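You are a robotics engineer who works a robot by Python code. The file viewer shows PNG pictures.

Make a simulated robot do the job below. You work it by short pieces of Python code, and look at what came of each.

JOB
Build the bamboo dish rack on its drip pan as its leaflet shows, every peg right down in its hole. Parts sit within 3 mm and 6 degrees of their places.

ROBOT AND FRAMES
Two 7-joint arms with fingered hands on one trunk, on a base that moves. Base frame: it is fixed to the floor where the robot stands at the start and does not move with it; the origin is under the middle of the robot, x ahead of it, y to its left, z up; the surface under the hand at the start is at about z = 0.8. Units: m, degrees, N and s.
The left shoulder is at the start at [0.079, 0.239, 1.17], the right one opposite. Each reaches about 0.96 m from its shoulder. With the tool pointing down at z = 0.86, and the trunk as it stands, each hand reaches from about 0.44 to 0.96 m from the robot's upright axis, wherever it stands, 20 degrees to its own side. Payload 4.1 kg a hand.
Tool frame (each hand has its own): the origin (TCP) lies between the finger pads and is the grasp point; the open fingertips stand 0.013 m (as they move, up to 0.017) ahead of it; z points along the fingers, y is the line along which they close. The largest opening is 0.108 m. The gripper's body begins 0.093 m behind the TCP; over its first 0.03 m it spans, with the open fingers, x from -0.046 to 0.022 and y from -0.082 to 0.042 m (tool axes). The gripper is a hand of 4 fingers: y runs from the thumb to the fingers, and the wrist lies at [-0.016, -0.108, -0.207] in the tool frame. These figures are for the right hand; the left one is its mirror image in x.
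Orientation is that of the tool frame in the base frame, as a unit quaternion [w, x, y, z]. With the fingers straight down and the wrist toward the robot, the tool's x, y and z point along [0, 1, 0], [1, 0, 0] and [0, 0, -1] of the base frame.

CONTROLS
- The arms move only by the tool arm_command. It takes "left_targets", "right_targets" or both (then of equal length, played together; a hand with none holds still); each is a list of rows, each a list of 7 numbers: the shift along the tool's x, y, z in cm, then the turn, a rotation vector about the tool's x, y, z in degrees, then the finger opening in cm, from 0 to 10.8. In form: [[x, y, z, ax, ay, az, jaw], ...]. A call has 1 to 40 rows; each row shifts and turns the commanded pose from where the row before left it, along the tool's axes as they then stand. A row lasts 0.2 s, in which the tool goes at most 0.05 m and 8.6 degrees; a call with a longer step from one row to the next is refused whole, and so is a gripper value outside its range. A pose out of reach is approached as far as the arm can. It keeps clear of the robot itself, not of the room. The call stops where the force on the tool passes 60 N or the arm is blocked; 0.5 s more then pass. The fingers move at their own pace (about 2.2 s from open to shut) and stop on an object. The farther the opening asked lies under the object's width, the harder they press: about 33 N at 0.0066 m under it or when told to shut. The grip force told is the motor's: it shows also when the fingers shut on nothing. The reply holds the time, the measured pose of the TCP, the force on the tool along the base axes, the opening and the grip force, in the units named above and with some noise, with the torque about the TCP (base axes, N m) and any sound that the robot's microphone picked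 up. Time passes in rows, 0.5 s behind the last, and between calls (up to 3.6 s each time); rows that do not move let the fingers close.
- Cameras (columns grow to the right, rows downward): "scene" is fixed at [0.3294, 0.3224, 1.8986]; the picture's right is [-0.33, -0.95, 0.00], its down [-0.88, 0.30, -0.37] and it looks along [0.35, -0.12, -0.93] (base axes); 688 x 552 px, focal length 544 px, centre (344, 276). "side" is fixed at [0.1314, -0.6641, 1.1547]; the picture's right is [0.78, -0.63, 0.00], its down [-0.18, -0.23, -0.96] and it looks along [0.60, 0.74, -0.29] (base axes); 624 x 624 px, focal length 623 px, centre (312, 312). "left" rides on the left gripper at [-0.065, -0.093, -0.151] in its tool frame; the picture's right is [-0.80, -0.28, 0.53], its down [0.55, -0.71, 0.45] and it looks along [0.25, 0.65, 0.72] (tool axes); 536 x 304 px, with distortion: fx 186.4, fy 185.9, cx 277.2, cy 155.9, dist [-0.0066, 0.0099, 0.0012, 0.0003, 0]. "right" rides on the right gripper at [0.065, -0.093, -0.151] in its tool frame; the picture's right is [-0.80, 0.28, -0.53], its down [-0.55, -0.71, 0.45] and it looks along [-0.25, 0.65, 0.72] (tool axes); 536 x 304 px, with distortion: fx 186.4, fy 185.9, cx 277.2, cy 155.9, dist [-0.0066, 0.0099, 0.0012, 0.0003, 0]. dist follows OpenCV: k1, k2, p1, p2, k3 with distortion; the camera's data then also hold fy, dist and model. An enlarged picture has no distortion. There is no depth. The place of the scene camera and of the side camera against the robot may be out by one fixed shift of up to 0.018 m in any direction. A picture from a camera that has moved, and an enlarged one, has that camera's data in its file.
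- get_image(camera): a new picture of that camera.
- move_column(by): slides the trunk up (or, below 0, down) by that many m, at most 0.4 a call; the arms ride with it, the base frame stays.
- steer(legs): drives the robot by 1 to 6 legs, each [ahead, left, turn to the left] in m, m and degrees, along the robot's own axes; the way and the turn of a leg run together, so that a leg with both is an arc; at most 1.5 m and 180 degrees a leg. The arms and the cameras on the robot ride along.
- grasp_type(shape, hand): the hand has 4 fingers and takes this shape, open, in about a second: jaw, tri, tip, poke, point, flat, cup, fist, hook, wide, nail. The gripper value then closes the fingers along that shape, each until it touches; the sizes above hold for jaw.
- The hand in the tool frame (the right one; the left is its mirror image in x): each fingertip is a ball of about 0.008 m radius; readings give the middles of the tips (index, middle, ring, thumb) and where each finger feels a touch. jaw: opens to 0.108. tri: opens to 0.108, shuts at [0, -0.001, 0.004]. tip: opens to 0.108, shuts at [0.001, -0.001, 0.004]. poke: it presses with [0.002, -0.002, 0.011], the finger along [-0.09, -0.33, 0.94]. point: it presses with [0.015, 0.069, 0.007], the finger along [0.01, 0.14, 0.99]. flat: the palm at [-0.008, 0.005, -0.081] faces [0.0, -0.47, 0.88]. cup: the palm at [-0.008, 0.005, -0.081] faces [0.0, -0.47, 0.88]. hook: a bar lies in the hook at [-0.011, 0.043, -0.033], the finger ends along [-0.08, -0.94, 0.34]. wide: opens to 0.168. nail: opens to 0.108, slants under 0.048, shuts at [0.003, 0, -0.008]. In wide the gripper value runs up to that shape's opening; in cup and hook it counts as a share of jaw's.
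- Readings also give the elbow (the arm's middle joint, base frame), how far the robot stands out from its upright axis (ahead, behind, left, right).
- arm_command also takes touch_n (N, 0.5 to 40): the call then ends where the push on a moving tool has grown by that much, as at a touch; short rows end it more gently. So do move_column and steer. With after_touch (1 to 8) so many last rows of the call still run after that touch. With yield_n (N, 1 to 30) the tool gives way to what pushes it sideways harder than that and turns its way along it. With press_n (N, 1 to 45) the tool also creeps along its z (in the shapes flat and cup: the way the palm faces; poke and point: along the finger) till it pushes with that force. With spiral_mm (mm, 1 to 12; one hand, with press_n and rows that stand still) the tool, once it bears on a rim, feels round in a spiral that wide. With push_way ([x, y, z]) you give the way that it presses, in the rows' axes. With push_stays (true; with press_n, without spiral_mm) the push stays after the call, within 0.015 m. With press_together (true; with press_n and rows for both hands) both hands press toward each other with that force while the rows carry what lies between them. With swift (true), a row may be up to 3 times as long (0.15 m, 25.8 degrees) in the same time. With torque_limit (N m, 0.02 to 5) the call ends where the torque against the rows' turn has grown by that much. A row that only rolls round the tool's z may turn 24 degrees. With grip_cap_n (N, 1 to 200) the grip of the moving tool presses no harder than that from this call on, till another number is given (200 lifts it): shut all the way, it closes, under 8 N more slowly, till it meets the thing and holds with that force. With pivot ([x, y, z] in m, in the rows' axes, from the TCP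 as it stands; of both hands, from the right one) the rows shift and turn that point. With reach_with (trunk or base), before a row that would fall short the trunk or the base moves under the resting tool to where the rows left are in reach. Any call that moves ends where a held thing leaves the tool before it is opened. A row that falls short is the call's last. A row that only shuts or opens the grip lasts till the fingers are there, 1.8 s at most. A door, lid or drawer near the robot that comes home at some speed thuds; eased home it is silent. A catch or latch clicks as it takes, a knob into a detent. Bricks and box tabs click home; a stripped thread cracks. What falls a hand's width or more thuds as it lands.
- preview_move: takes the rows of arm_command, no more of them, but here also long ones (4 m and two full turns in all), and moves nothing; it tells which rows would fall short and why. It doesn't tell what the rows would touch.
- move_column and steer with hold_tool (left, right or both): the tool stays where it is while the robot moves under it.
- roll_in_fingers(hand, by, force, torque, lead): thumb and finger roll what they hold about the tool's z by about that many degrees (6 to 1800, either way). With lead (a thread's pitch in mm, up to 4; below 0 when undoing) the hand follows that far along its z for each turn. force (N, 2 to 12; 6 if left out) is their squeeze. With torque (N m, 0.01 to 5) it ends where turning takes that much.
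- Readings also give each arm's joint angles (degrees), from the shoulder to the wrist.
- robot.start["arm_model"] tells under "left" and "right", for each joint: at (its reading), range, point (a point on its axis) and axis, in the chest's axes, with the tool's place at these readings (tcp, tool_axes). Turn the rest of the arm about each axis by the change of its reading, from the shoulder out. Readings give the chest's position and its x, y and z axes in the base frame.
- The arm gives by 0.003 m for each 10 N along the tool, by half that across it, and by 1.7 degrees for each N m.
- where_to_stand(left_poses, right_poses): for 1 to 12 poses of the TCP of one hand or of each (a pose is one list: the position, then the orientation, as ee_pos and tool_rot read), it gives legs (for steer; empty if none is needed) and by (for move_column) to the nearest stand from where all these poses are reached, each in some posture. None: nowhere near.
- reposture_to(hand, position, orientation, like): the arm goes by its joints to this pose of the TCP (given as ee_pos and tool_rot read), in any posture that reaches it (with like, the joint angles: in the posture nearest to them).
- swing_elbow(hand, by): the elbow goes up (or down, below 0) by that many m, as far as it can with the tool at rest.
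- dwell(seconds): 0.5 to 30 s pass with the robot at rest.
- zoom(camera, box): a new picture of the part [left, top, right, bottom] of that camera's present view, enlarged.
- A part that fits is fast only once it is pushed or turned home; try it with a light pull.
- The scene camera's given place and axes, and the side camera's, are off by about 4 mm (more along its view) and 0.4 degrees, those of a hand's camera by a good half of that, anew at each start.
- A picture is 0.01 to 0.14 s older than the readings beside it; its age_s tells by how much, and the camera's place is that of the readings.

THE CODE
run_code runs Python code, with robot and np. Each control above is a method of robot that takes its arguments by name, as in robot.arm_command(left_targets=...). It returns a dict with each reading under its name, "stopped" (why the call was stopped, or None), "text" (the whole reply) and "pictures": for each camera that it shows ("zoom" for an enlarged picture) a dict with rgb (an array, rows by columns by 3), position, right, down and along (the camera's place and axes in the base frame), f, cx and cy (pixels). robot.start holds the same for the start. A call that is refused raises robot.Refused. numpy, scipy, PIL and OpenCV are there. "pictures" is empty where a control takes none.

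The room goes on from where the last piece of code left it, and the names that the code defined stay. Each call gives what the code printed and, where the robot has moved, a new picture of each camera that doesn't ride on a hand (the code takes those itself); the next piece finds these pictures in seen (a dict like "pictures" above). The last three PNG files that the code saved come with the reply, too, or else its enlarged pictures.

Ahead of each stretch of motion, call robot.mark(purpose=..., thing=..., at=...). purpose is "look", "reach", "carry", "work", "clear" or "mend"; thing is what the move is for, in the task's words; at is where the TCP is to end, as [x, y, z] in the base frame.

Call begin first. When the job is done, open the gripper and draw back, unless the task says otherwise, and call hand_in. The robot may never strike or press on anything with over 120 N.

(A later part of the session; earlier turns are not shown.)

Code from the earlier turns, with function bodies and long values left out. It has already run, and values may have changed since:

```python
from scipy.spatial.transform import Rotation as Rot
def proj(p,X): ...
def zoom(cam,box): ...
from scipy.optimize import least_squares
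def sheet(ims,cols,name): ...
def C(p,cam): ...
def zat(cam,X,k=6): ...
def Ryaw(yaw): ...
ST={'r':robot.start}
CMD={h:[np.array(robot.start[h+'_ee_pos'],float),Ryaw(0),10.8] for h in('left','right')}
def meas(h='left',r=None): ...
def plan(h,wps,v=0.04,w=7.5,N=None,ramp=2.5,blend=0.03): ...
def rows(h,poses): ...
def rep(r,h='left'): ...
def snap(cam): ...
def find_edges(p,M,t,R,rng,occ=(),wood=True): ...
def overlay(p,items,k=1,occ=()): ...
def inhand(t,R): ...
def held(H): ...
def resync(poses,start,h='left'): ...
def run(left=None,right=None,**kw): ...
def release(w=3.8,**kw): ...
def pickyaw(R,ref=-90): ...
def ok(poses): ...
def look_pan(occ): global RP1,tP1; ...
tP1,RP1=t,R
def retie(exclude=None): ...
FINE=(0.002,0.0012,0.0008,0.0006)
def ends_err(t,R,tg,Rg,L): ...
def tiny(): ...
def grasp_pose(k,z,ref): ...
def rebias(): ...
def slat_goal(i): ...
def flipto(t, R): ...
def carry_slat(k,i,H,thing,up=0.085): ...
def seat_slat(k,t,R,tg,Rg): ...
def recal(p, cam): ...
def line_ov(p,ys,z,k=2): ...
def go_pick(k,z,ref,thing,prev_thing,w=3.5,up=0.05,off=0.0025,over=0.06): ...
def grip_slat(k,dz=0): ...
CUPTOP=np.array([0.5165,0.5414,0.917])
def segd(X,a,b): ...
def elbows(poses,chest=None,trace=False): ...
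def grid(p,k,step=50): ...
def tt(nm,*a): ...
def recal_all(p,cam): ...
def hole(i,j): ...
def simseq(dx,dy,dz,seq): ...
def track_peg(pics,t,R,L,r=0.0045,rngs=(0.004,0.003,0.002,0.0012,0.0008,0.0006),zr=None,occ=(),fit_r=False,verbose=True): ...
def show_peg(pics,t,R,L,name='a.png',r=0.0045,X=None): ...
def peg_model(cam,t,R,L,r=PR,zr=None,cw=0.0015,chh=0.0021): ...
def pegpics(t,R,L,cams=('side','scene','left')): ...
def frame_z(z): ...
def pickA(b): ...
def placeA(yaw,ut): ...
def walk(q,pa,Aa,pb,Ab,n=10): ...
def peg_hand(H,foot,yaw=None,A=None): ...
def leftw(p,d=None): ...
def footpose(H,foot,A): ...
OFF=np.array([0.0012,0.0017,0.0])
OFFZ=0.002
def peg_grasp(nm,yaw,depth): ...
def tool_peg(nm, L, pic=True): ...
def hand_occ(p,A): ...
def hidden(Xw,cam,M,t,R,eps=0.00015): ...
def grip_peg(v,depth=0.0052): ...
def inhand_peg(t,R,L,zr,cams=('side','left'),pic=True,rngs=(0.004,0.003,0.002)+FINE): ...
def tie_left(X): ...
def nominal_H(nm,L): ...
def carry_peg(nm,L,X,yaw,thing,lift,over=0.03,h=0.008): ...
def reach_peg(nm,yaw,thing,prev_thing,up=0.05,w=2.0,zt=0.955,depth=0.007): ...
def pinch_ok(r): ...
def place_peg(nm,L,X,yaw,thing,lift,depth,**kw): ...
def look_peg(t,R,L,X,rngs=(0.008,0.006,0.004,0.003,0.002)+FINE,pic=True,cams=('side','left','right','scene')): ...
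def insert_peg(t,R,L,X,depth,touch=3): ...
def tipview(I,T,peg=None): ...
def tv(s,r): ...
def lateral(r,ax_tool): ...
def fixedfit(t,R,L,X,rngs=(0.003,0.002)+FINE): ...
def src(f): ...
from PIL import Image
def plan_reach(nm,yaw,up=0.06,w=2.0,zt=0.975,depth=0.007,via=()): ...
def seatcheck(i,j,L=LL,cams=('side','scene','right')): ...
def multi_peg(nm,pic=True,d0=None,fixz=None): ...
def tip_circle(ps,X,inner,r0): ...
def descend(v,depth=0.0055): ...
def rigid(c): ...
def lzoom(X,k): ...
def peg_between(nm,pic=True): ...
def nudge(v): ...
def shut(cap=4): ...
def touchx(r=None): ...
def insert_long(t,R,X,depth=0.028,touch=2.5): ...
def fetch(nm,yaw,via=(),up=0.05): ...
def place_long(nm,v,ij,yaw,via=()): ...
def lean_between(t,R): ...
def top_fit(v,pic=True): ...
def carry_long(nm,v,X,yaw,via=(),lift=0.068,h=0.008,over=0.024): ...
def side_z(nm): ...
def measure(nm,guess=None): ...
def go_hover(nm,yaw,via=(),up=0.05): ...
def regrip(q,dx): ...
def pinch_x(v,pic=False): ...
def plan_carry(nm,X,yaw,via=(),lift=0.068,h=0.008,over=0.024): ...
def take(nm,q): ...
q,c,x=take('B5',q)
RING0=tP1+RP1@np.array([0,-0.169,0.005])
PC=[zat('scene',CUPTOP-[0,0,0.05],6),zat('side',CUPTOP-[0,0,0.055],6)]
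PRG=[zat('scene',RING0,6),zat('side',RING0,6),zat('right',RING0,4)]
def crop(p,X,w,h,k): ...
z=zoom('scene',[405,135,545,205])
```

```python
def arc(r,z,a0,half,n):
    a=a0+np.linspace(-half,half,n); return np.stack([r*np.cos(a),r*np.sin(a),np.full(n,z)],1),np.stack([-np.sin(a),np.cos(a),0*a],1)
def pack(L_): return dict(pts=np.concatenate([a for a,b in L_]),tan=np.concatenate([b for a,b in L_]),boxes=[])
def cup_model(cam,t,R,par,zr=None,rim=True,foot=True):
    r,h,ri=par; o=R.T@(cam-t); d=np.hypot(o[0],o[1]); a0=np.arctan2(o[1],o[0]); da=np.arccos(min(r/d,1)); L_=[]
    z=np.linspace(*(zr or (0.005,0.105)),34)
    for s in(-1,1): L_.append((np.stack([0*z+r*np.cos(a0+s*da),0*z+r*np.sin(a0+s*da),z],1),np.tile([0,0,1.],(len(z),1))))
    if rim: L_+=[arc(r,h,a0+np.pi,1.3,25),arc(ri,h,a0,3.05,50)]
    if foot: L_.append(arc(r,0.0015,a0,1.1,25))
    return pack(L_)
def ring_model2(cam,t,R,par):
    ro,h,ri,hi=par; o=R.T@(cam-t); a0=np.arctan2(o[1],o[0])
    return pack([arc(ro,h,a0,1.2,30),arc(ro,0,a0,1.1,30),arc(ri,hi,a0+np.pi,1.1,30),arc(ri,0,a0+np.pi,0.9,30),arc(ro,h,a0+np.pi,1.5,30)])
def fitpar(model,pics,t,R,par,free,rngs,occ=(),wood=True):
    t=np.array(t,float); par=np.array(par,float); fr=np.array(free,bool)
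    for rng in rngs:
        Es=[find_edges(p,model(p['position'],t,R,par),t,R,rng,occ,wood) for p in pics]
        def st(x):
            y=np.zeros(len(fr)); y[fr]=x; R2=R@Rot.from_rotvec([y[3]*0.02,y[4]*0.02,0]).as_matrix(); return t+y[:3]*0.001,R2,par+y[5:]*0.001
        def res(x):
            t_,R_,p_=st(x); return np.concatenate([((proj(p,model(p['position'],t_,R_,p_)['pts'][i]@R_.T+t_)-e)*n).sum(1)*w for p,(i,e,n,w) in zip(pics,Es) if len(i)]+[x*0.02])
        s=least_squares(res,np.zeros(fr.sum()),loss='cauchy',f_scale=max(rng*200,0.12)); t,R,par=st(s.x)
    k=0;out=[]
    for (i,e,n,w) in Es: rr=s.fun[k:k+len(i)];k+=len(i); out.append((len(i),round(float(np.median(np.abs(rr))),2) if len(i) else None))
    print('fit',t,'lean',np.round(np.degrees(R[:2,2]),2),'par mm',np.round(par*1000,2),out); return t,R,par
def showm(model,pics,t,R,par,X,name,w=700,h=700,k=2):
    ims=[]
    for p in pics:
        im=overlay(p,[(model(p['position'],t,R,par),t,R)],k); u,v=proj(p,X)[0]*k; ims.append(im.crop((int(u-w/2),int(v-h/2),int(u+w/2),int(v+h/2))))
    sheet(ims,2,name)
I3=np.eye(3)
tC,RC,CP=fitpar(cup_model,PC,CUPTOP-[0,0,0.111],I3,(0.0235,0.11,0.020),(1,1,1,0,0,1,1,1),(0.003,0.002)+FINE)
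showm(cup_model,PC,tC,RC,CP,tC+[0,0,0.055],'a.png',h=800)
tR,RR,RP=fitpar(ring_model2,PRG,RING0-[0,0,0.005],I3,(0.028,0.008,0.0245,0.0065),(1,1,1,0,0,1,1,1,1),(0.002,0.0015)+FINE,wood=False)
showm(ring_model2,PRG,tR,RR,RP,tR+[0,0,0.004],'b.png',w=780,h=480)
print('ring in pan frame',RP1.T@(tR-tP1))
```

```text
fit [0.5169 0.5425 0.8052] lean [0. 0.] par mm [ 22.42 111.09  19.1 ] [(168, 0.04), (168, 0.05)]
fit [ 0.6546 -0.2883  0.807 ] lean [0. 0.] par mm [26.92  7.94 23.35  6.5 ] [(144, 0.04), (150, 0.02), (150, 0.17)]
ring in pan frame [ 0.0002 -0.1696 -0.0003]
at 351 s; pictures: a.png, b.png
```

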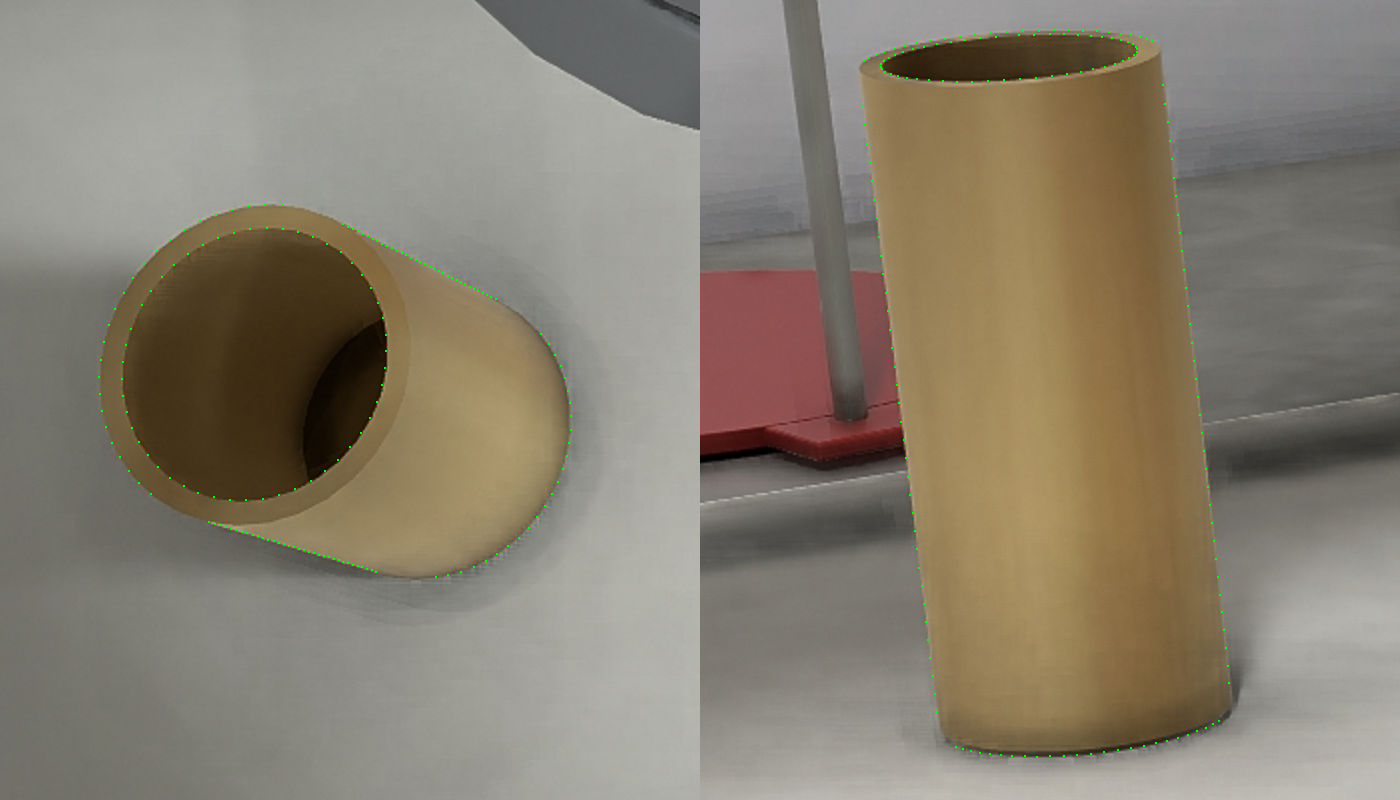

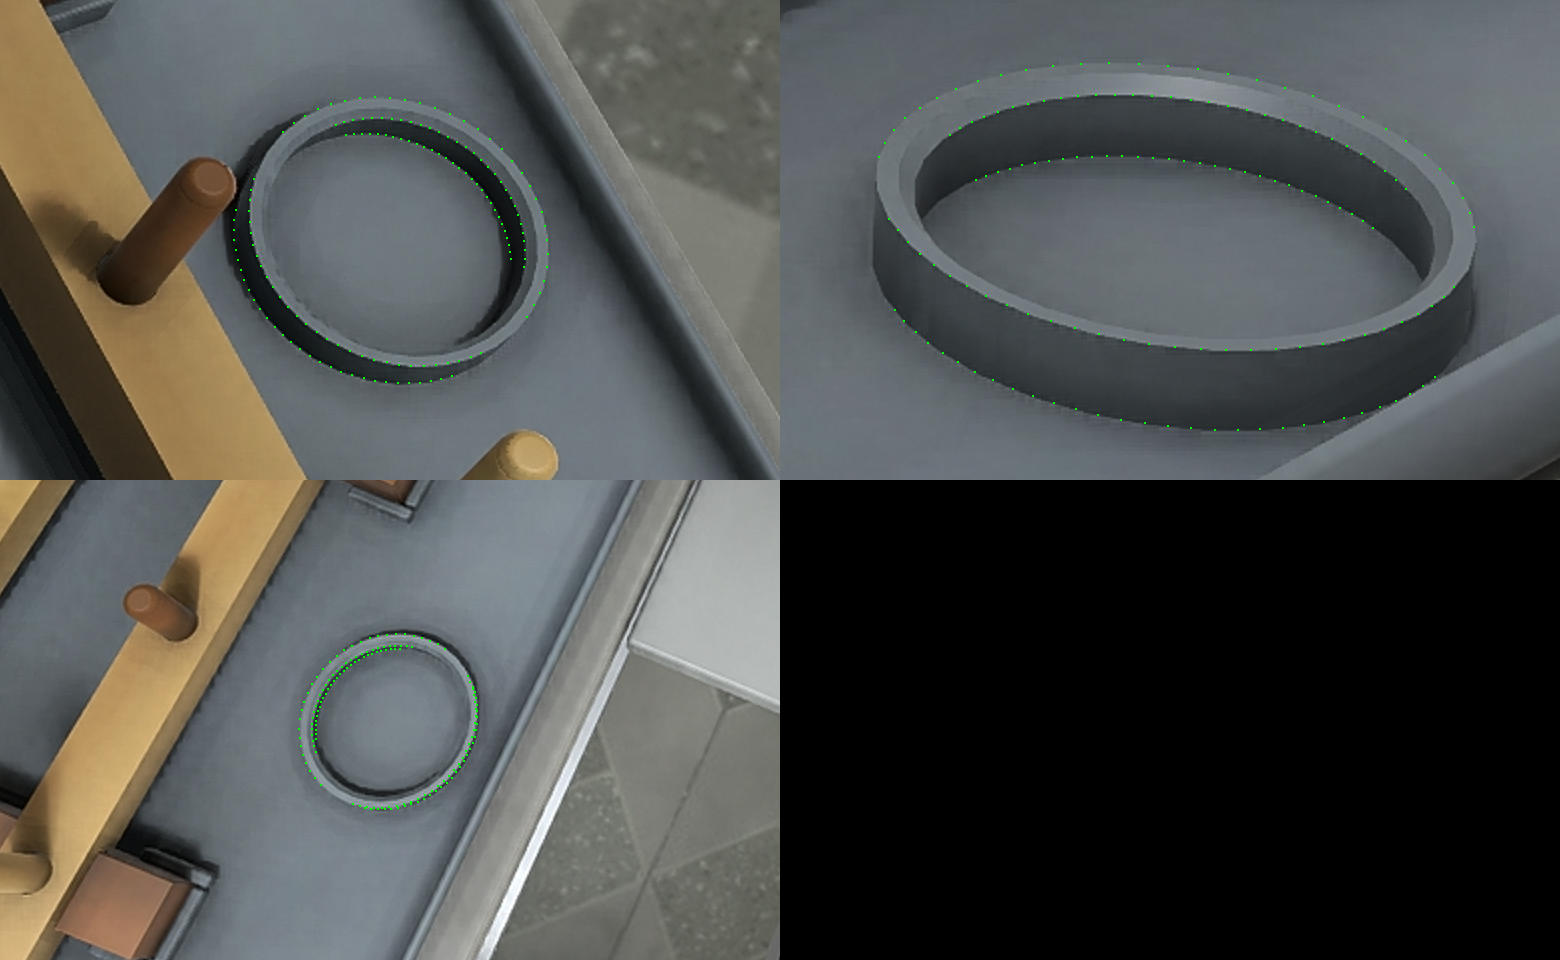

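```python
sc=C(snap('scene'),'scene')
def onz(p,u,v,z):
    d=p['along']+p['right']*(u-p['cx'])/p['f']+p['down']*(v-p['cy'])/p['f']; return p['position']+d*(z-p['position'][2])/d[2]
print('rod base',onz(sc,88,460,0.81),'stand centre',onz(sc,50,485,0.81))
CUPC=np.array([tC[0],tC[1],0.9163]); CH=0.110; CP=np.array([0.02242,CH+0.0008,0.0191])
def chain(pl_list):
    sv=list(CMD['left']); out=[]
    for wps,kw in pl_list:
        ps=plan('left',wps,**kw); out.append(ps); CMD['left']=list(ps[-1])
    CMD['left']=sv; return out
p0,A0,_=CMD['left']
for y1,y2 in((0,-50),(-15,-55),(15,-45),(-25,-60)):
    g=CUPC-[0,0,0.016]; e=np.array([tR[0],tR[1],g[2]+0.001])
    a,b,c_=chain([([(p0+[0,0,0.05],A0,2.0,0.025),(g+[0,0,0.075],y1,2.0,0.03),(g+[0,0,0.045],y1,2.0)],dict(ramp=3)),([(g,y1,6.5)],{}),
        ([(g+[0,0,0.1],y1,0,0.07),((0.648,0.12,1.005),y1*0.45+y2*0.55,0,0.14),((e[0],e[1],1.005),y2,0,0.035),(e,y2,0)],dict(ramp=3.5))])
    print(y1,y2); elbows(a+b); elbows(a+b+c_)
    al=a+b+c_; print(robot.preview_move(left_targets=rows('left',al[::2]+[al[-1]]))['text'].split('\n')[0])
print({k:v['range'] if 'range' in v else v for k,v in enumerate(robot.start['arm_model']['left']['joints'])} if 'joints' in robot.start['arm_model']['left'] else robot.start['arm_model']['left'])
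```

```text
rod base [0.5528 0.7656 0.81  ] stand centre [0.5316 0.8397 0.81  ]
0 -50
elbow least clear of counter 0.443 [0.5025 0.3869 1.263 ] arm axis to cup 0.200 last [0.1153 0.6222 1.2707] q [ 108.  117. -145.  128.   40.  -26.   60.] maxerr 20.9
elbow least clear of counter 0.424 [0.5048 0.1069 1.2437] arm axis to cup 0.200 last [0.5048 0.1069 1.2437] q [ 105.    4. -106.   79.   68.  -33.   68.] maxerr 20.9
left hand would fall short: row 5, 6, 7, 8, 9 (row 5: joint 3, 4 at its end (1 is at the shoulder); short by 0.048 m and 4.0 degrees; another posture of the arm reaches the last pose; with reach_with the robot looks for a place from which the rows are in reach)
-15 -55
elbow least clear of counter 0.443 [0.5025 0.3869 1.263 ] arm axis to cup 0.200 last [0.1154 0.6225 1.2685] q [ 113.  117. -145.  126.   68.  -23.   23.] maxerr 13.0
elbow least clear of counter 0.426 [0.5049 0.1079 1.2461] arm axis to cup 0.200 last [0.5049 0.1079 1.2461] q [ 106.    4. -107.   78.   72.  -30.   61.] maxerr 13.0
left hand would fall short: row 5, 6, 7 (row 5: joint 3, 4 at its end (1 is at the shoulder); short by 0.01 m and 1.0 degrees; another posture of the arm reaches the last pose; with reach_with the robot looks for a place from which the rows are in reach)
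15 -45
elbow least clear of counter 0.443 [0.5025 0.3869 1.263 ] arm axis to cup 0.200 last [0.126  0.6222 1.2747] q [ 106.  115. -145.  131.   28.  -36.   84.] maxerr 29.1
elbow least clear of counter 0.443 [0.5025 0.3869 1.263 ] arm axis to cup 0.200 last [0.4874 0.0815 1.2762] q [ 112.    1. -115.   79.   69.  -28.   81.] maxerr 29.1
left hand would fall short: row 5, 6, 7, 8, 9, 10, 11, 12, 13, 14, 15, 16, 17 (row 5: joint 3, 4 at its end (1 is at the shoulder); short by 0.069 m and 7.0 degrees; another posture of the arm reaches the last pose; with reach_with the robot looks for a place from which the rows are in reach)
-25 -60
elbow least clear of counter 0.443 [0.5025 0.3869 1.263 ] arm axis to cup 0.200 last [0.1236 0.6226 1.2706] q [ 117.  116. -145.  123.   91.  -24.   -6.] maxerr 8.0
elbow least clear of counter 0.425 [0.5056 0.1095 1.2452] arm axis to cup 0.200 last [0.5056 0.1095 1.2452] q [ 105.    4. -106.   78.   77.  -27.   51.] maxerr 8.0
left hand would fall short: row 6 (row 6: joint 3, 4 at its end (1 is at the shoulder); short by 0.039 m and 1.0 degrees; another posture of the arm reaches the last pose; with reach_with the robot looks for a place from which the rows are in reach)
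{'at': [23.5, 66.92, 4.32, 132.98, 63.66, -99.06, 43.5], 'range': [[-66.0, 170.0], [-23.0, 147.0], [-147.0, 147.0], [2.0, 144.0], [-164.0, 164.0], [-115.0, 115.0], [-172.0, 172.0]], 'point': [[0.0656, 0.1641, 0.0008], [0.0743, 0.2372, 0.0026], [0.104, 0.3411, -0.0363], [0.2015, 0.5808, -0.1129], [0.2767, 0.5279, -0.0521], [0.4189, 0.4224, 0.1006], [0.4522, 0.4225, 0.0569]], 'axis': [[0.0011, -0.9549, -0.2968], [0.9156, -0.1184, 0.3843], [-0.259, -0.9046, 0.3386], [0.3756, -0.4173, -0.8275], [-0.4744, 0.6805, -0.5585], [-0.5468, -0.7249, -0.4188], [-0.6066, -0.0018, 0.795]], 'slides': [False, False, False, False, False, False, False], 'tcp': [0.5283, 0.4066, -0.1057], 'tool_axes': [[-0.0006, 1.0, 0.0018], [1.0, 0.0006, 0.006], [0.006, 0.0018, -1.0]]}
at 351 s; pictures: scene, side
```

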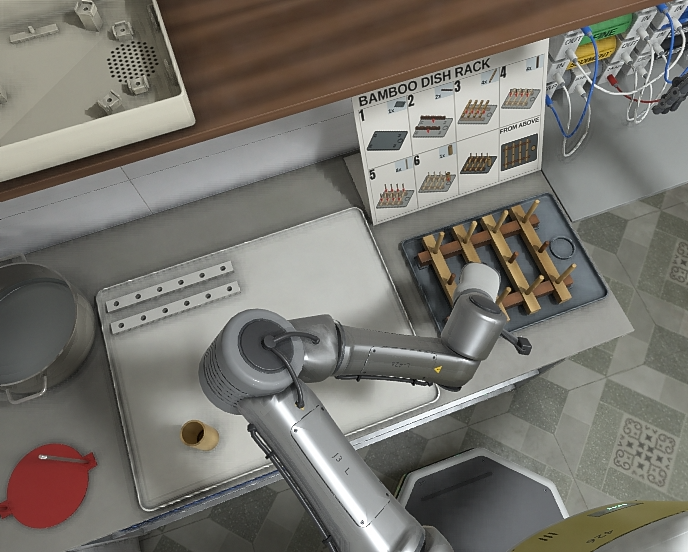

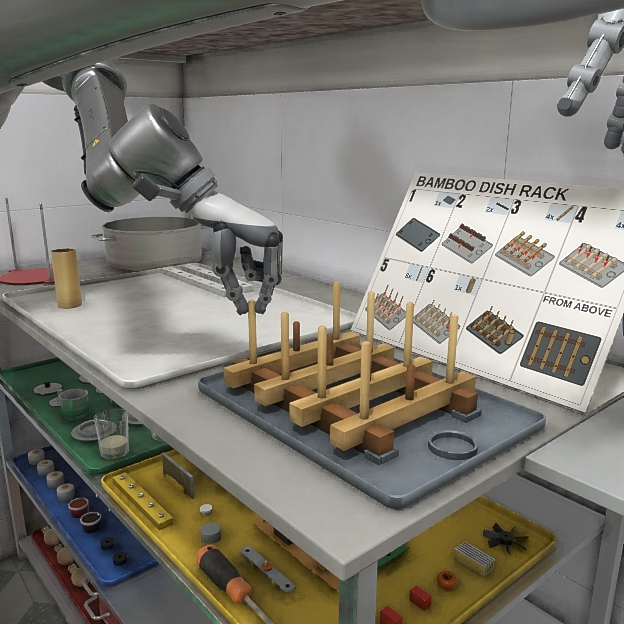

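```python
g=CUPC-[0,0,0.016]; e=np.array([tR[0],tR[1],g[2]+0.001])
for y1,y2,vx in((-38,-50,0.60),(-38,-50,0.65),(-50,-55,0.60),(-50,-55,0.65),(-62,-60,0.60),(-62,-60,0.65)):
    a,b,c_=chain([([(p0+[0,0,0.05],A0,2.0,0.025),((vx,0.28,0.968),y1,2.0,0.14),(g+[0,0,0.065],y1,2.0,0.02),(g+[0,0,0.045],y1,2.0)],dict(ramp=3)),([(g,y1,6.5)],{}),
        ([(g+[0,0,0.05],y1,0,0.03),((0.648,0.25,1.0),y1*0.6+y2*0.4,0,0.15),((e[0],e[1],1.005),y2,0,0.035),(e,y2,0)],dict(ramp=3.5))])
    print(y1,y2,vx); elbows(a+b); elbows(a+b+c_)
    al=a+b+c_; print(robot.preview_move(left_targets=rows('left',al[::2]+[al[-1]]))['text'].split('\n')[0])
```

```text
-38 -50 0.6
elbow least clear of counter 0.443 [0.5025 0.3869 1.263 ] arm axis to cup 0.201 last [0.1479 0.6206 1.2848] q [ 113.  112. -138.  117.  119.  -29.  -39.] maxerr 0.0
elbow least clear of counter 0.418 [0.5069 0.1101 1.2376] arm axis to cup 0.201 last [0.5069 0.1101 1.2376] q [ 104.    4. -105.   79.   68.  -34.   67.] maxerr 0.0
every row is in reach
-38 -50 0.65
elbow least clear of counter 0.443 [0.5025 0.3869 1.2628] arm axis to cup 0.201 last [0.1475 0.6207 1.284 ] q [ 116.  112. -141.  117.  119.  -29.  -39.] maxerr 0.0
elbow least clear of counter 0.421 [0.5059 0.1086 1.2405] arm axis to cup 0.201 last [0.5059 0.1086 1.2405] q [ 105.    4. -106.   79.   68.  -34.   68.] maxerr 0.0
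every row is in reach
-50 -55 0.6
elbow least clear of counter 0.443 [0.5025 0.3869 1.263 ] arm axis to cup 0.201 last [0.1753 0.6168 1.2963] q [ 114.  108. -139.  110.  137.  -36.  -63.] maxerr 0.0
elbow least clear of counter 0.439 [0.4993 0.0996 1.259 ] arm axis to cup 0.201 last [0.4993 0.0996 1.259 ] q [ 108.    3. -110.   78.   74.  -26.   63.] maxerr 0.0
every row is in reach
-50 -55 0.65
elbow least clear of counter 0.443 [0.5025 0.3869 1.2628] arm axis to cup 0.201 last [0.174  0.6175 1.2944] q [ 109.  108. -134.  110.  136.  -37.  -62.] maxerr 0.0
elbow least clear of counter 0.430 [0.5032 0.1054 1.2503] arm axis to cup 0.201 last [0.5032 0.1054 1.2503] q [ 107.    4. -108.   78.   73.  -28.   61.] maxerr 0.0
every row is in reach
-62 -60 0.6
elbow least clear of counter 0.443 [0.5025 0.3869 1.263 ] arm axis to cup 0.201 last [0.1979 0.6148 1.2965] q [ 102.  104. -127.  104.  145.  -45.  -78.] maxerr 0.0
elbow least clear of counter 0.443 [0.5025 0.3869 1.263 ] arm axis to cup 0.201 last [0.4304 0.013  1.3164] q [ 126.   -8. -129.   73.  137.   -6.   21.] maxerr 0.0
every row is in reach
-62 -60 0.65
elbow least clear of counter 0.443 [0.5025 0.3869 1.2628] arm axis to cup 0.201 last [0.194  0.6169 1.291 ] q [  93.  105. -117.  105.  143.  -46.  -77.] maxerr 0.0
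elbow least clear of counter 0.432 [0.5027 0.105  1.2524] arm axis to cup 0.201 last [0.5027 0.105  1.2524] q [ 107.    4. -108.   78.   79.  -25.   52.] maxerr 0.0
every row is in reach
at 351 s; pictures: scene, side
```

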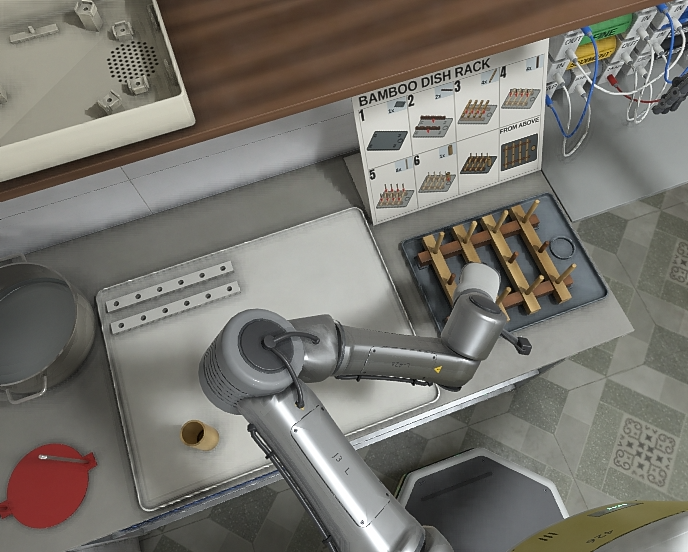

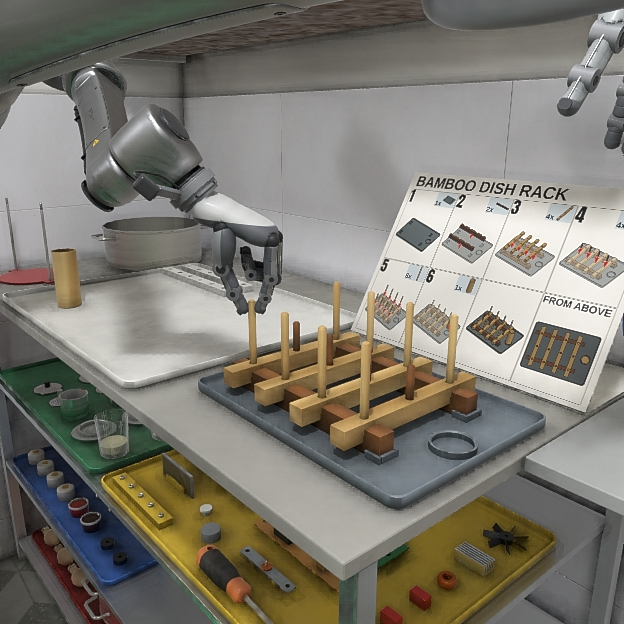

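```python
YC=-42; GC=np.array([0.001,0,0]); KO=np.array([0.0015,0.002,0.0])   # command minus world, from the pegs picked on this side
g=CUPC-[0,0,0.017]-Ryaw(YC)@GC+KO*[1,0.5,0]
p0,A0,_=CMD['left']; p0=p0.copy(); CMD['left'][2]=2.0
pl_=plan('left',[(p0+[0,0,0.05],A0,2.0,0.025),((0.63,0.28,0.968),YC,2.0,0.14),(g+[0,0,0.066],YC,3.0,0.02),(g+[0,0,0.052],YC,3.0)],ramp=3)
assert elbows(pl_)>0.09 and ok(pl_); CMD['left'][2]=0
robot.mark(purpose='clear',thing='long peg',at=[float(x) for x in p0+[0,0,0.05]]); release(2.0)
robot.mark(purpose='reach',thing='cup',at=[float(x) for x in g])
r=run(pl_); print(r['left_elbow'],r['left_joint angles']); assert not r['stopped']
r=robot.grasp_type(shape='tri',hand='left'); ST['r']=r; CMD['left'][2]=10.8; rep(r); print(r['left_fingertips'])
t,R=seatcheck(3,0,cams=('side','scene'))
snap('left'); p,A=meas(); pl=lzoom(p+A@np.array([0,0,0.05]),2); tl=tC-OFF-[0,0,OFFZ]
overlay(pl,[(cup_model(pl['position'],tl,I3,CP),tl,I3)],2).save('b.png')
```

```text
elbow least clear of counter 0.443 [0.5025 0.3869 1.263 ] arm axis to cup 0.242 last [0.1254 0.6219 1.2747] q [ 120.  116. -135.  116.  120.  -42.  -40.] maxerr 0.0
19 every row is in reach
t=352.3 stop=None left pos [ 0.5768 -0.0162  0.9216] yaw -38.16 err mm [-1.4 -3.8 -0.8] deg [ 0.33 -0.1  -0.14] F [-0.7, -0.3, 1.0] T [-0.04, -0.03, -0.02] w 0.0181 ff 0.2
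   | left_mean force: [0.03, 0.13, 0.09]
   | right_mean force: [0.02, -0.01, -0.17]
t=357.2 stop=None left pos [0.516  0.54   0.9518] yaw -41.99 err mm [-1.7 -2.8  0.5] deg [0.1  0.05 0.01] F [0.4, -0.4, 0.1] T [-0.04, -0.03, 0.01] w 0.0268 ff 0.0
[0.1207, 0.6224, 1.2836] [105.3, 116.4, -120.4, 118.5, 120.6, -40.3, -39.1]
t=358.1 stop=None left pos [0.5161 0.5402 0.9518] yaw -42.10 err mm [-1.6 -2.6  0.5] deg [ 0.1   0.05 -0.1 ] F [-0.1, 0.0, 0.1] T [-0.01, 0.02, -0.02] w 0.1038 ff 0.1
[[-0.0096, 0.0608, 0.0046], [0.0101, 0.0582, 0.0051], [0.0276, -0.0075, -0.0587], [0.0074, -0.06, 0.0016]]
peg foot [ 0.5753 -0.0141  0.8152] top [ 0.5751 -0.0149  0.9302] lean deg [-0.14 -0.4 ] r 4.85 [(121, 0.07), (119, 0.17)]
hole 3 0 foot err mm [  0.39   0.31 -27.96]
at 358 s; pictures: scene, side, a.png, b.png
```

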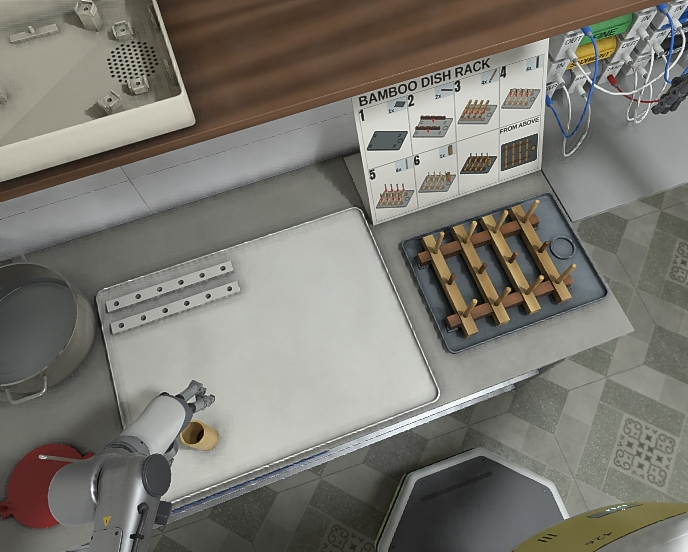

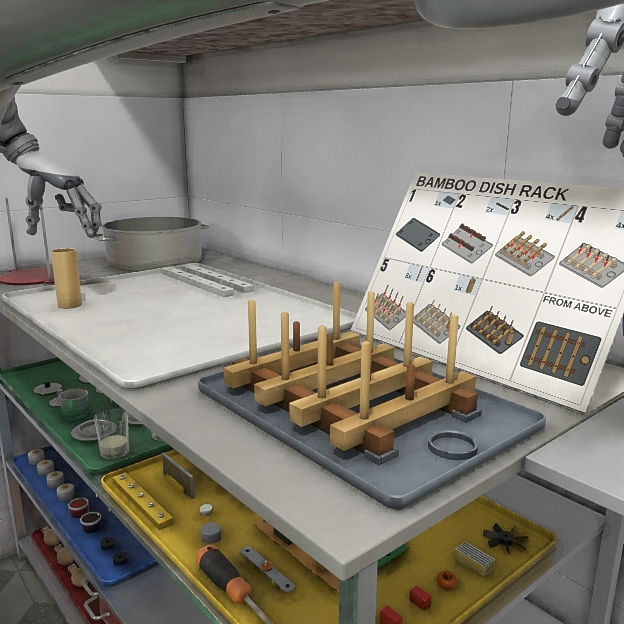

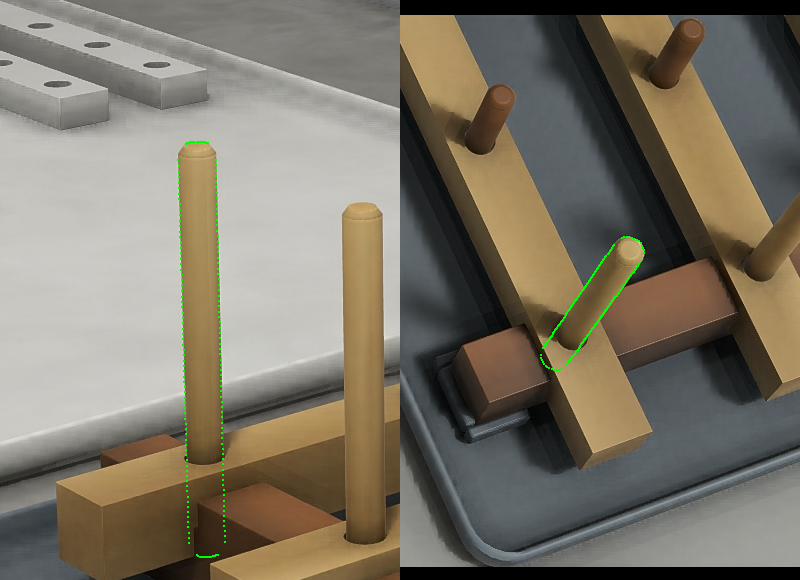

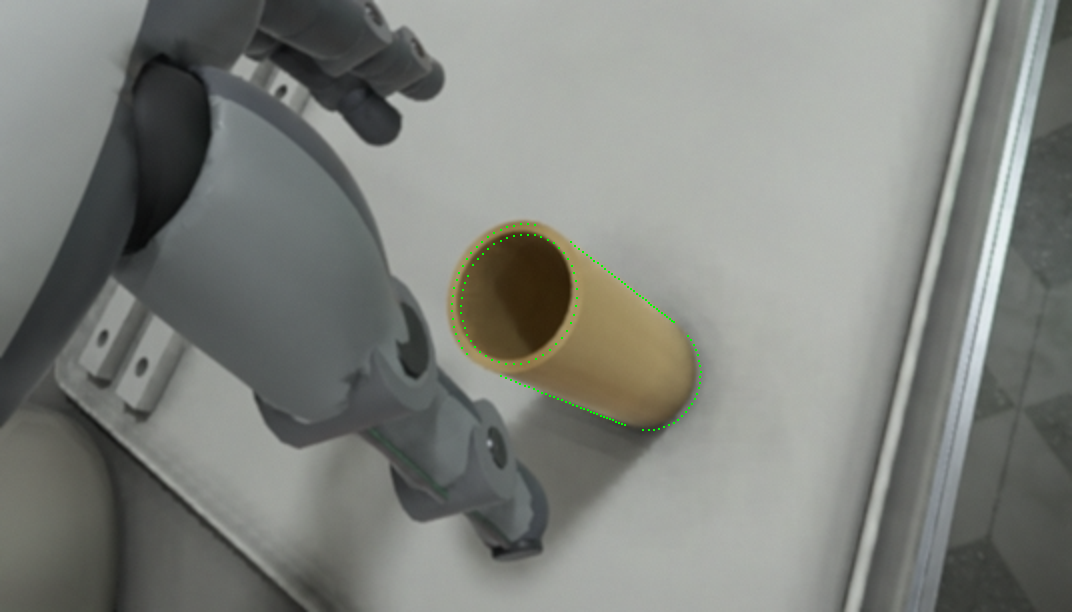

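```python
p,A,j=CMD['left']; g=g-Ryaw(YC)@np.array([0,0.0005,0])
ps=plan('left',[(g,A,6.2)],v=0.018,ramp=2)
r=run(ps+[(g,A,0.0)],grip_cap_n=10); print(r['left_fingertips'])
def look_cup(t,R,cams=('side','scene'),rngs=(0.004,0.003,0.002)+FINE,zr=(0.012,0.08),rim=True,foot=True,pic=True):
    p,A=meas(); f=np.array(ST['r']['left_fingertips']); pw=p+OFF+[0,0,OFFZ]
    caps=[(pw+A@x,pw+A@(x+[0,0.012*np.sign(x[1]),-0.05]),0.012) for x in f[[0,1,3]]]+[(pw+A@np.array(a),pw+A@np.array(b),r_) for a,b,r_ in(([0.012,0.03,-0.06],[0.012,0.0,-0.1],0.038),([0.012,0.0,-0.1],[0.016,-0.108,-0.207],0.045),([0,-0.045,-0.05],[0,-0.05,-0.1],0.02))]
    occ=[(dict(caps=caps),None,None)]
    if 'right' in cams: retie()
    if 'left' in cams: tie_left(hole(0,1))
    pics=[zat(c,t+R[:,2]*0.055,{'side':4 if t[1]<0 else 6,'right':3,'left':2}.get(c,6)) for c in cams]
    m=lambda cam,t,R,par:cup_model(cam,t,R,par,zr=zr,rim=rim,foot=foot)
    t,R,_=fitpar(m,pics,t,R,CP,(1,1,1,1,1,0,0,0),rngs,occ)
    if pic: showm(m,pics,t,R,CP,t+R[:,2]*0.055,'a.png',w=600,h=660,k=1 if t[1]<0 else 2)
    return t,R
tc,Rc=look_cup(tC+[0,0,0.0003],I3)
```

```text
t=361.2 stop=None left pos [0.5148 0.5404 0.9003] yaw -42.10 err mm [-2.6 -2.7  1. ] deg [ 0.05 -0.1  -0.1 ] F [0.8, -0.4, 0.4] T [0.0, -0.01, 0.0] w 0.0385 ff 10.2
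   | left_touch: [[-0.0073, 0.0192, 0.0042], [0.0085, 0.0209, 0.0041], -, [0.0034, -0.023, 0.0029]]
[[-0.009, 0.0238, 0.0038], [0.0091, 0.0259, 0.0036], [0.0271, -0.0079, -0.0625], [0.0014, -0.0293, 0.0035]]
fit [0.516  0.5437 0.8052] lean [0.07 0.06] par mm [ 22.42 110.8   19.1 ] [(143, 0.1), (69, 0.04)]
at 361 s; pictures: scene, side, a.png
```

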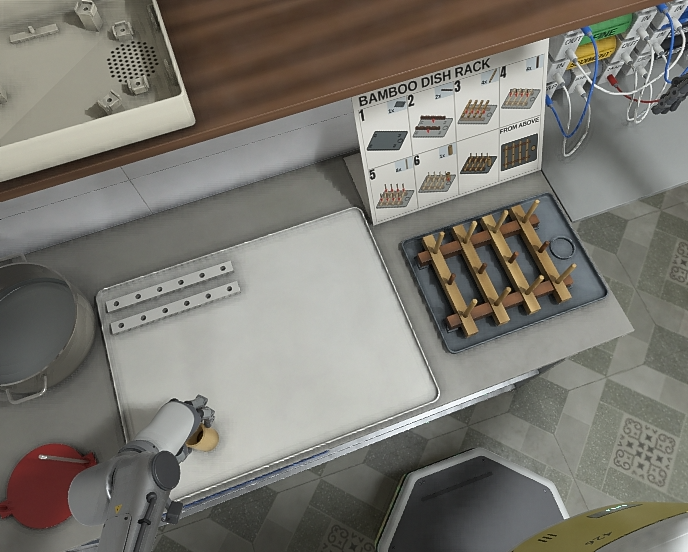

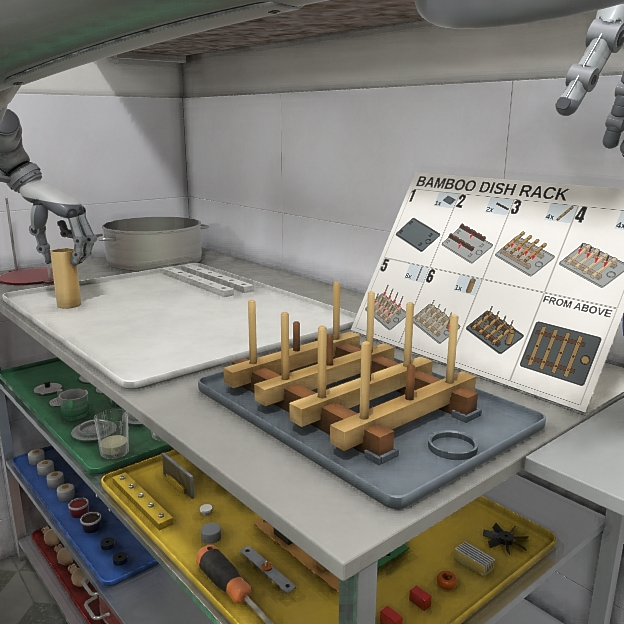

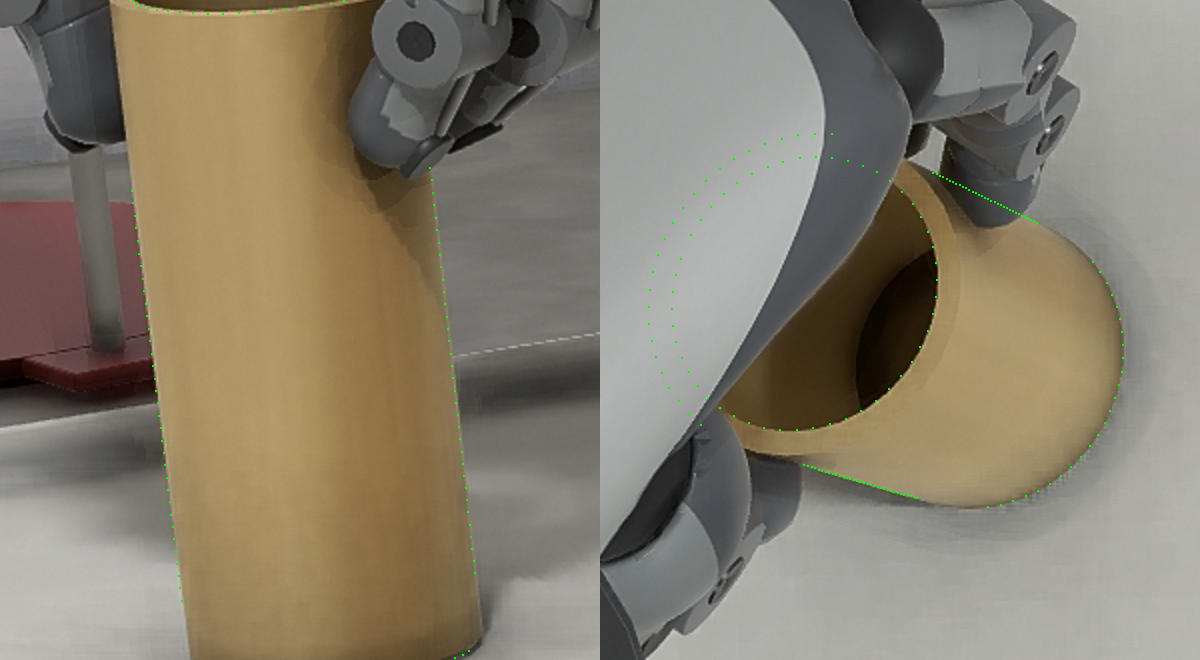

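```python
p0,A0,_=CMD['left']; p0=p0.copy(); HC=inhand(tc,Rc); YP=-55
XR=np.array([tR[0],tR[1],0.8062])   # where the cup model's foot rests on the pan floor
ph,Ah=peg_hand(HC,XR+[0,0,0.016],YP); zc=1.007
pl_=plan('left',[(p0+[0,0,0.06],A0,0,0.04),((0.652,0.25,1.003),-47,0,0.16),((ph[0],ph[1],zc),Ah,0,0.032),(ph,Ah,0)],v=0.038,ramp=3.5)
print(np.array([p for p,_,_ in pl_])); assert elbows(pl_)>0.09 and ok(pl_)
robot.mark(purpose='carry',thing='cup',at=[float(x) for x in ph-[0,0,0.016]])
r=run(pl_); print(r['left_elbow'],r['left_fingertips']); assert not r['stopped']
tc,Rc=look_cup(*held(HC),cams=('side','left','right','scene'),rngs=(0.006,0.004,0.003,0.002)+FINE); print('foot err mm',np.round((tc-XR)*1000,2))
```

```text
[[ 0.5174  0.5431  0.9046]
 [ 0.5174  0.5431  0.9205]
 [ 0.5192  0.5392  0.9463]
 [ 0.5322  0.5108  0.964 ]
 [ 0.5476  0.4773  0.9691]
 [ 0.563   0.4439  0.9741]
 [ 0.5783  0.4104  0.9791]
 [ 0.5935  0.3769  0.984 ]
 [ 0.6072  0.3426  0.9885]
 [ 0.6192  0.3077  0.9924]
 [ 0.6294  0.2722  0.9958]
 [ 0.6379  0.2361  0.9986]
 [ 0.6444  0.1996  1.0009]
 [ 0.6491  0.1628  1.0026]
 [ 0.652   0.1258  1.0037]
 [ 0.6531  0.0887  1.0042]
 [ 0.6534  0.0515  1.0045]
 [ 0.6536  0.0144  1.0047]
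 [ 0.6539 -0.0228  1.005 ]
 [ 0.6541 -0.0599  1.0053]
 [ 0.6544 -0.0971  1.0056]
 [ 0.6546 -0.1342  1.0059]
 [ 0.6549 -0.1714  1.0061]
 [ 0.6551 -0.2085  1.0064]
 [ 0.6554 -0.2457  1.0067]
 [ 0.6556 -0.281   0.9991]
 [ 0.6557 -0.2892  0.9641]
 [ 0.6557 -0.2892  0.9375]
 [ 0.6557 -0.2892  0.9216]
 [ 0.6557 -0.2892  0.9163]]
elbow least clear of counter 0.414 [0.5081 0.1186 1.2343] arm axis to cup 0.204 last [0.5081 0.1186 1.2343] q [ 103.    4. -101.   78.   72.  -35.   56.] maxerr 0.0
30 every row is in reach
t=367.8 stop=None left pos [ 0.652  -0.2941  0.9157] yaw -54.83 err mm [-3.7 -4.9 -0.6] deg [0.07 0.11 0.17] F [-0.8, 0.0, 0.3] T [0.0, 0.0, 0.02] w 0.037 ff 9.9
   | left_touch: [[-0.0079, 0.0176, 0.0035], [0.0095, 0.0212, 0.004], -, [0.0021, -0.0235, 0.003]]
[0.5096, 0.12, 1.2346] [[-0.0098, 0.0234, 0.0038], [0.0091, 0.0259, 0.0036], [0.0278, -0.0042, -0.0708], [0.0014, -0.0283, 0.0034]]
camfit right [-1.1674 -0.9763  2.0371] [-0.0312 -0.0185 -0.0323] med 0.12135061123979823 1385
camfit left [-0.3985  1.7144  1.1608] [ 0.1615  0.009  -0.0455] med 0.11190366853047842 579
fit [ 0.6548 -0.2904  0.8216] lean [ 0.54 -0.03] par mm [ 22.42 110.8   19.1 ] [(149, 0.08), (100, 0.14), (18, 0.05), (33, 0.1)]
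foot err mm [ 0.24 -2.12 15.38]
at 368 s; pictures: scene, side, a.png
```

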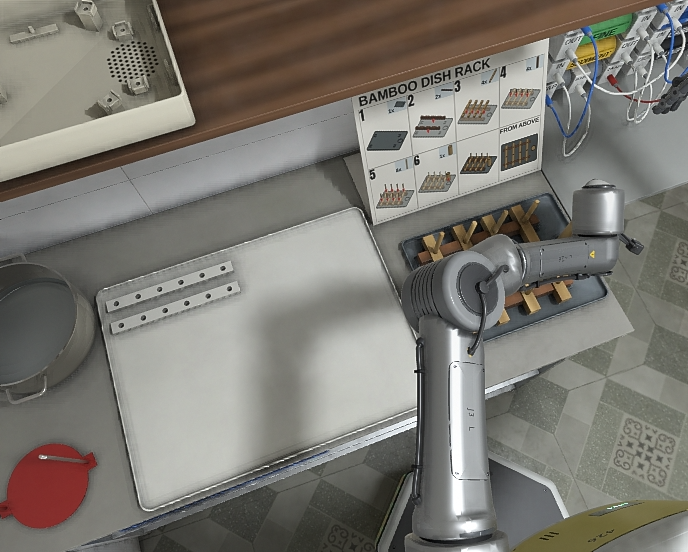

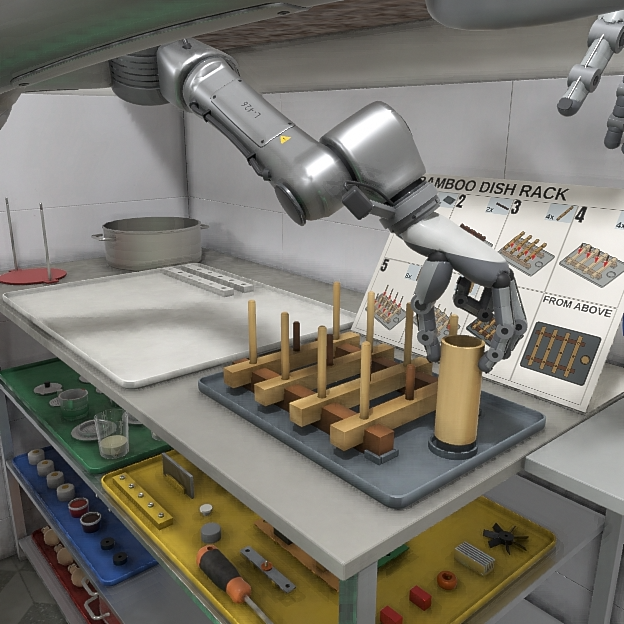

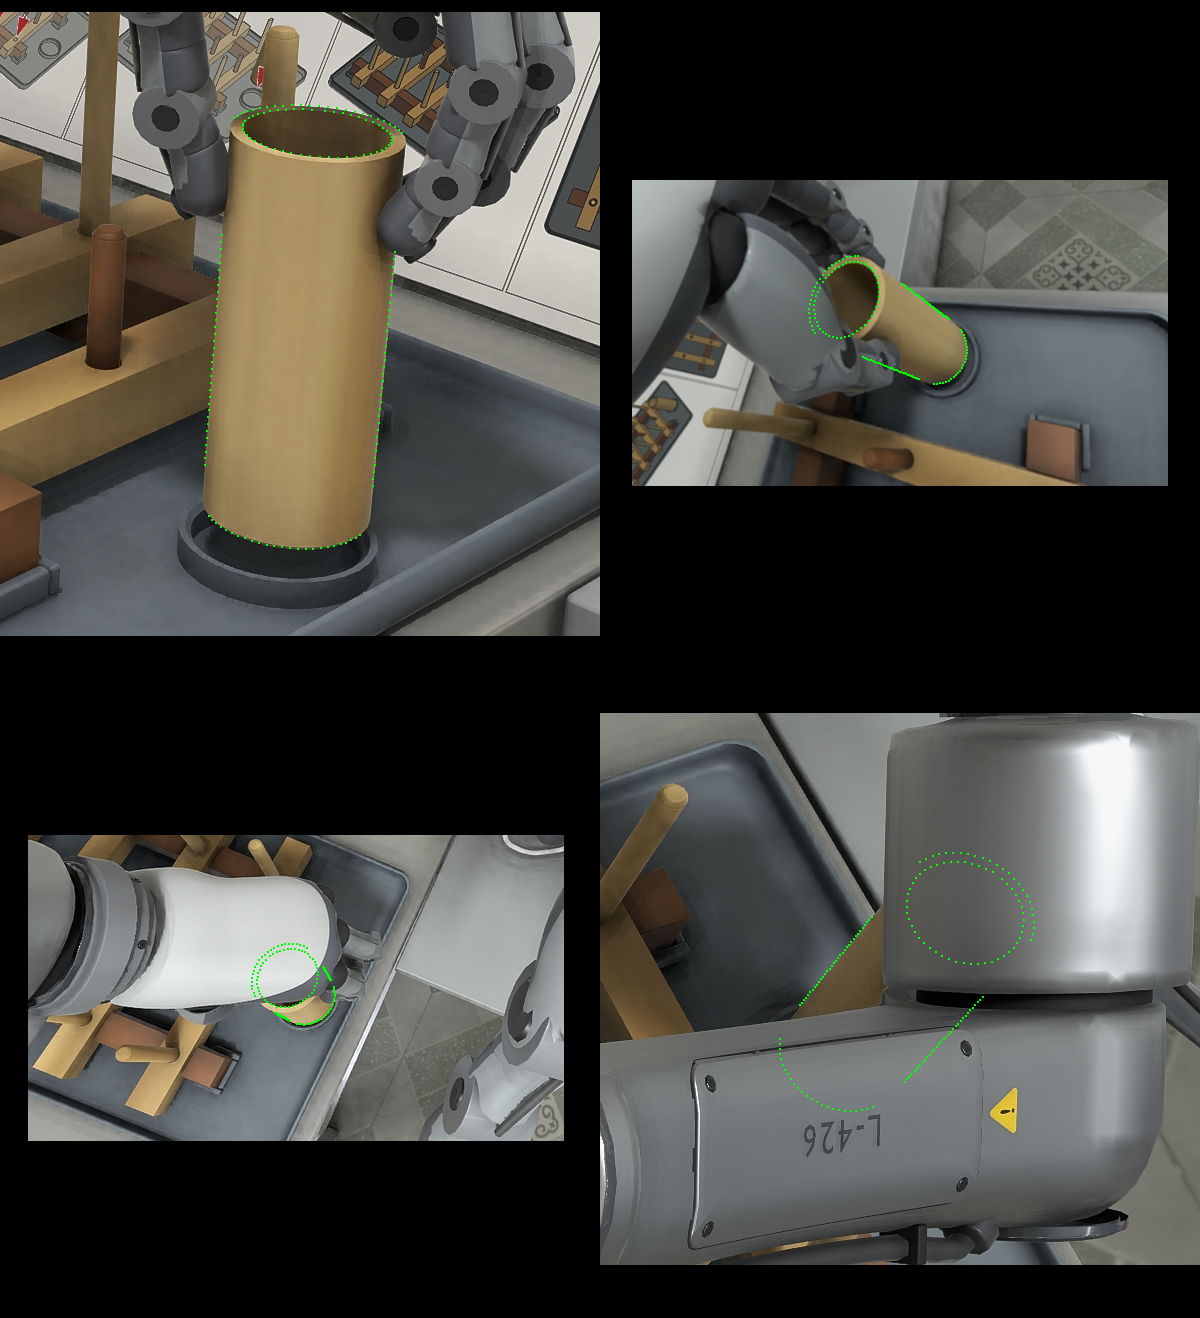

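```python
H=inhand(tc,Rc); A0=CMD['left'][1]; _,Ah=peg_hand(H,XR,A=A0)
ps=[footpose(H,XR+(tc-XR)*[0.3,0.3,0]+[0,0,0.0135],Ah)]+[footpose(H,XR+[0,0,z],Ah) for z in(0.011,0.008,0.005,0.0025,0.0005,-0.001)]
r=run(ps,touch_n=3); print(r['left_fingertips'])
tc,Rc=look_cup(XR,I3,cams=('side','left','right','scene'),zr=(0.016,0.08),foot=False); print('foot err mm',np.round((tc-XR)*1000,2))
```

```text
t=370.1 stop=stopped in row 7 (left hand): the force on the tool changed by as much as was asked; the commanded pose now lies on the row's line, as far along as the tool got left pos [ 0.6509 -0.2925  0.8999] yaw -54.94 err mm [-3.7 -5.5 -0. ] deg [0.09 0.29 0.06] F [-0.3, -0.2, 1.1] T [0.0, 0.01, 0.03] w 0.0369 ff 10.2
   | left_touch: [[-0.0079, 0.0183, 0.0039], [0.0081, 0.0212, 0.0033], -, [0.0031, -0.0211, 0.0032]]
[[-0.0105, 0.0239, 0.0042], [0.0091, 0.0259, 0.0036], [0.0278, -0.0042, -0.0708], [0.0014, -0.0283, 0.0034]]
camfit right [-0.9506 -0.6278  2.2835] [-0.015  -0.0461 -0.0015] med 0.11637694469781736 1431
camfit left [0.1563 0.4669 2.9776] [ 0.1535  0.0591 -0.1438] med 0.12131661101744633 539
fit [ 0.6552 -0.2883  0.8062] lean [ 0.26 -0.02] par mm [ 22.42 110.8   19.1 ] [(128, 0.04), (72, 0.17), (0, None), (30, 0.06)]
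foot err mm [ 0.61 -0.06  0.04]
at 370 s; pictures: scene, side, a.png
```

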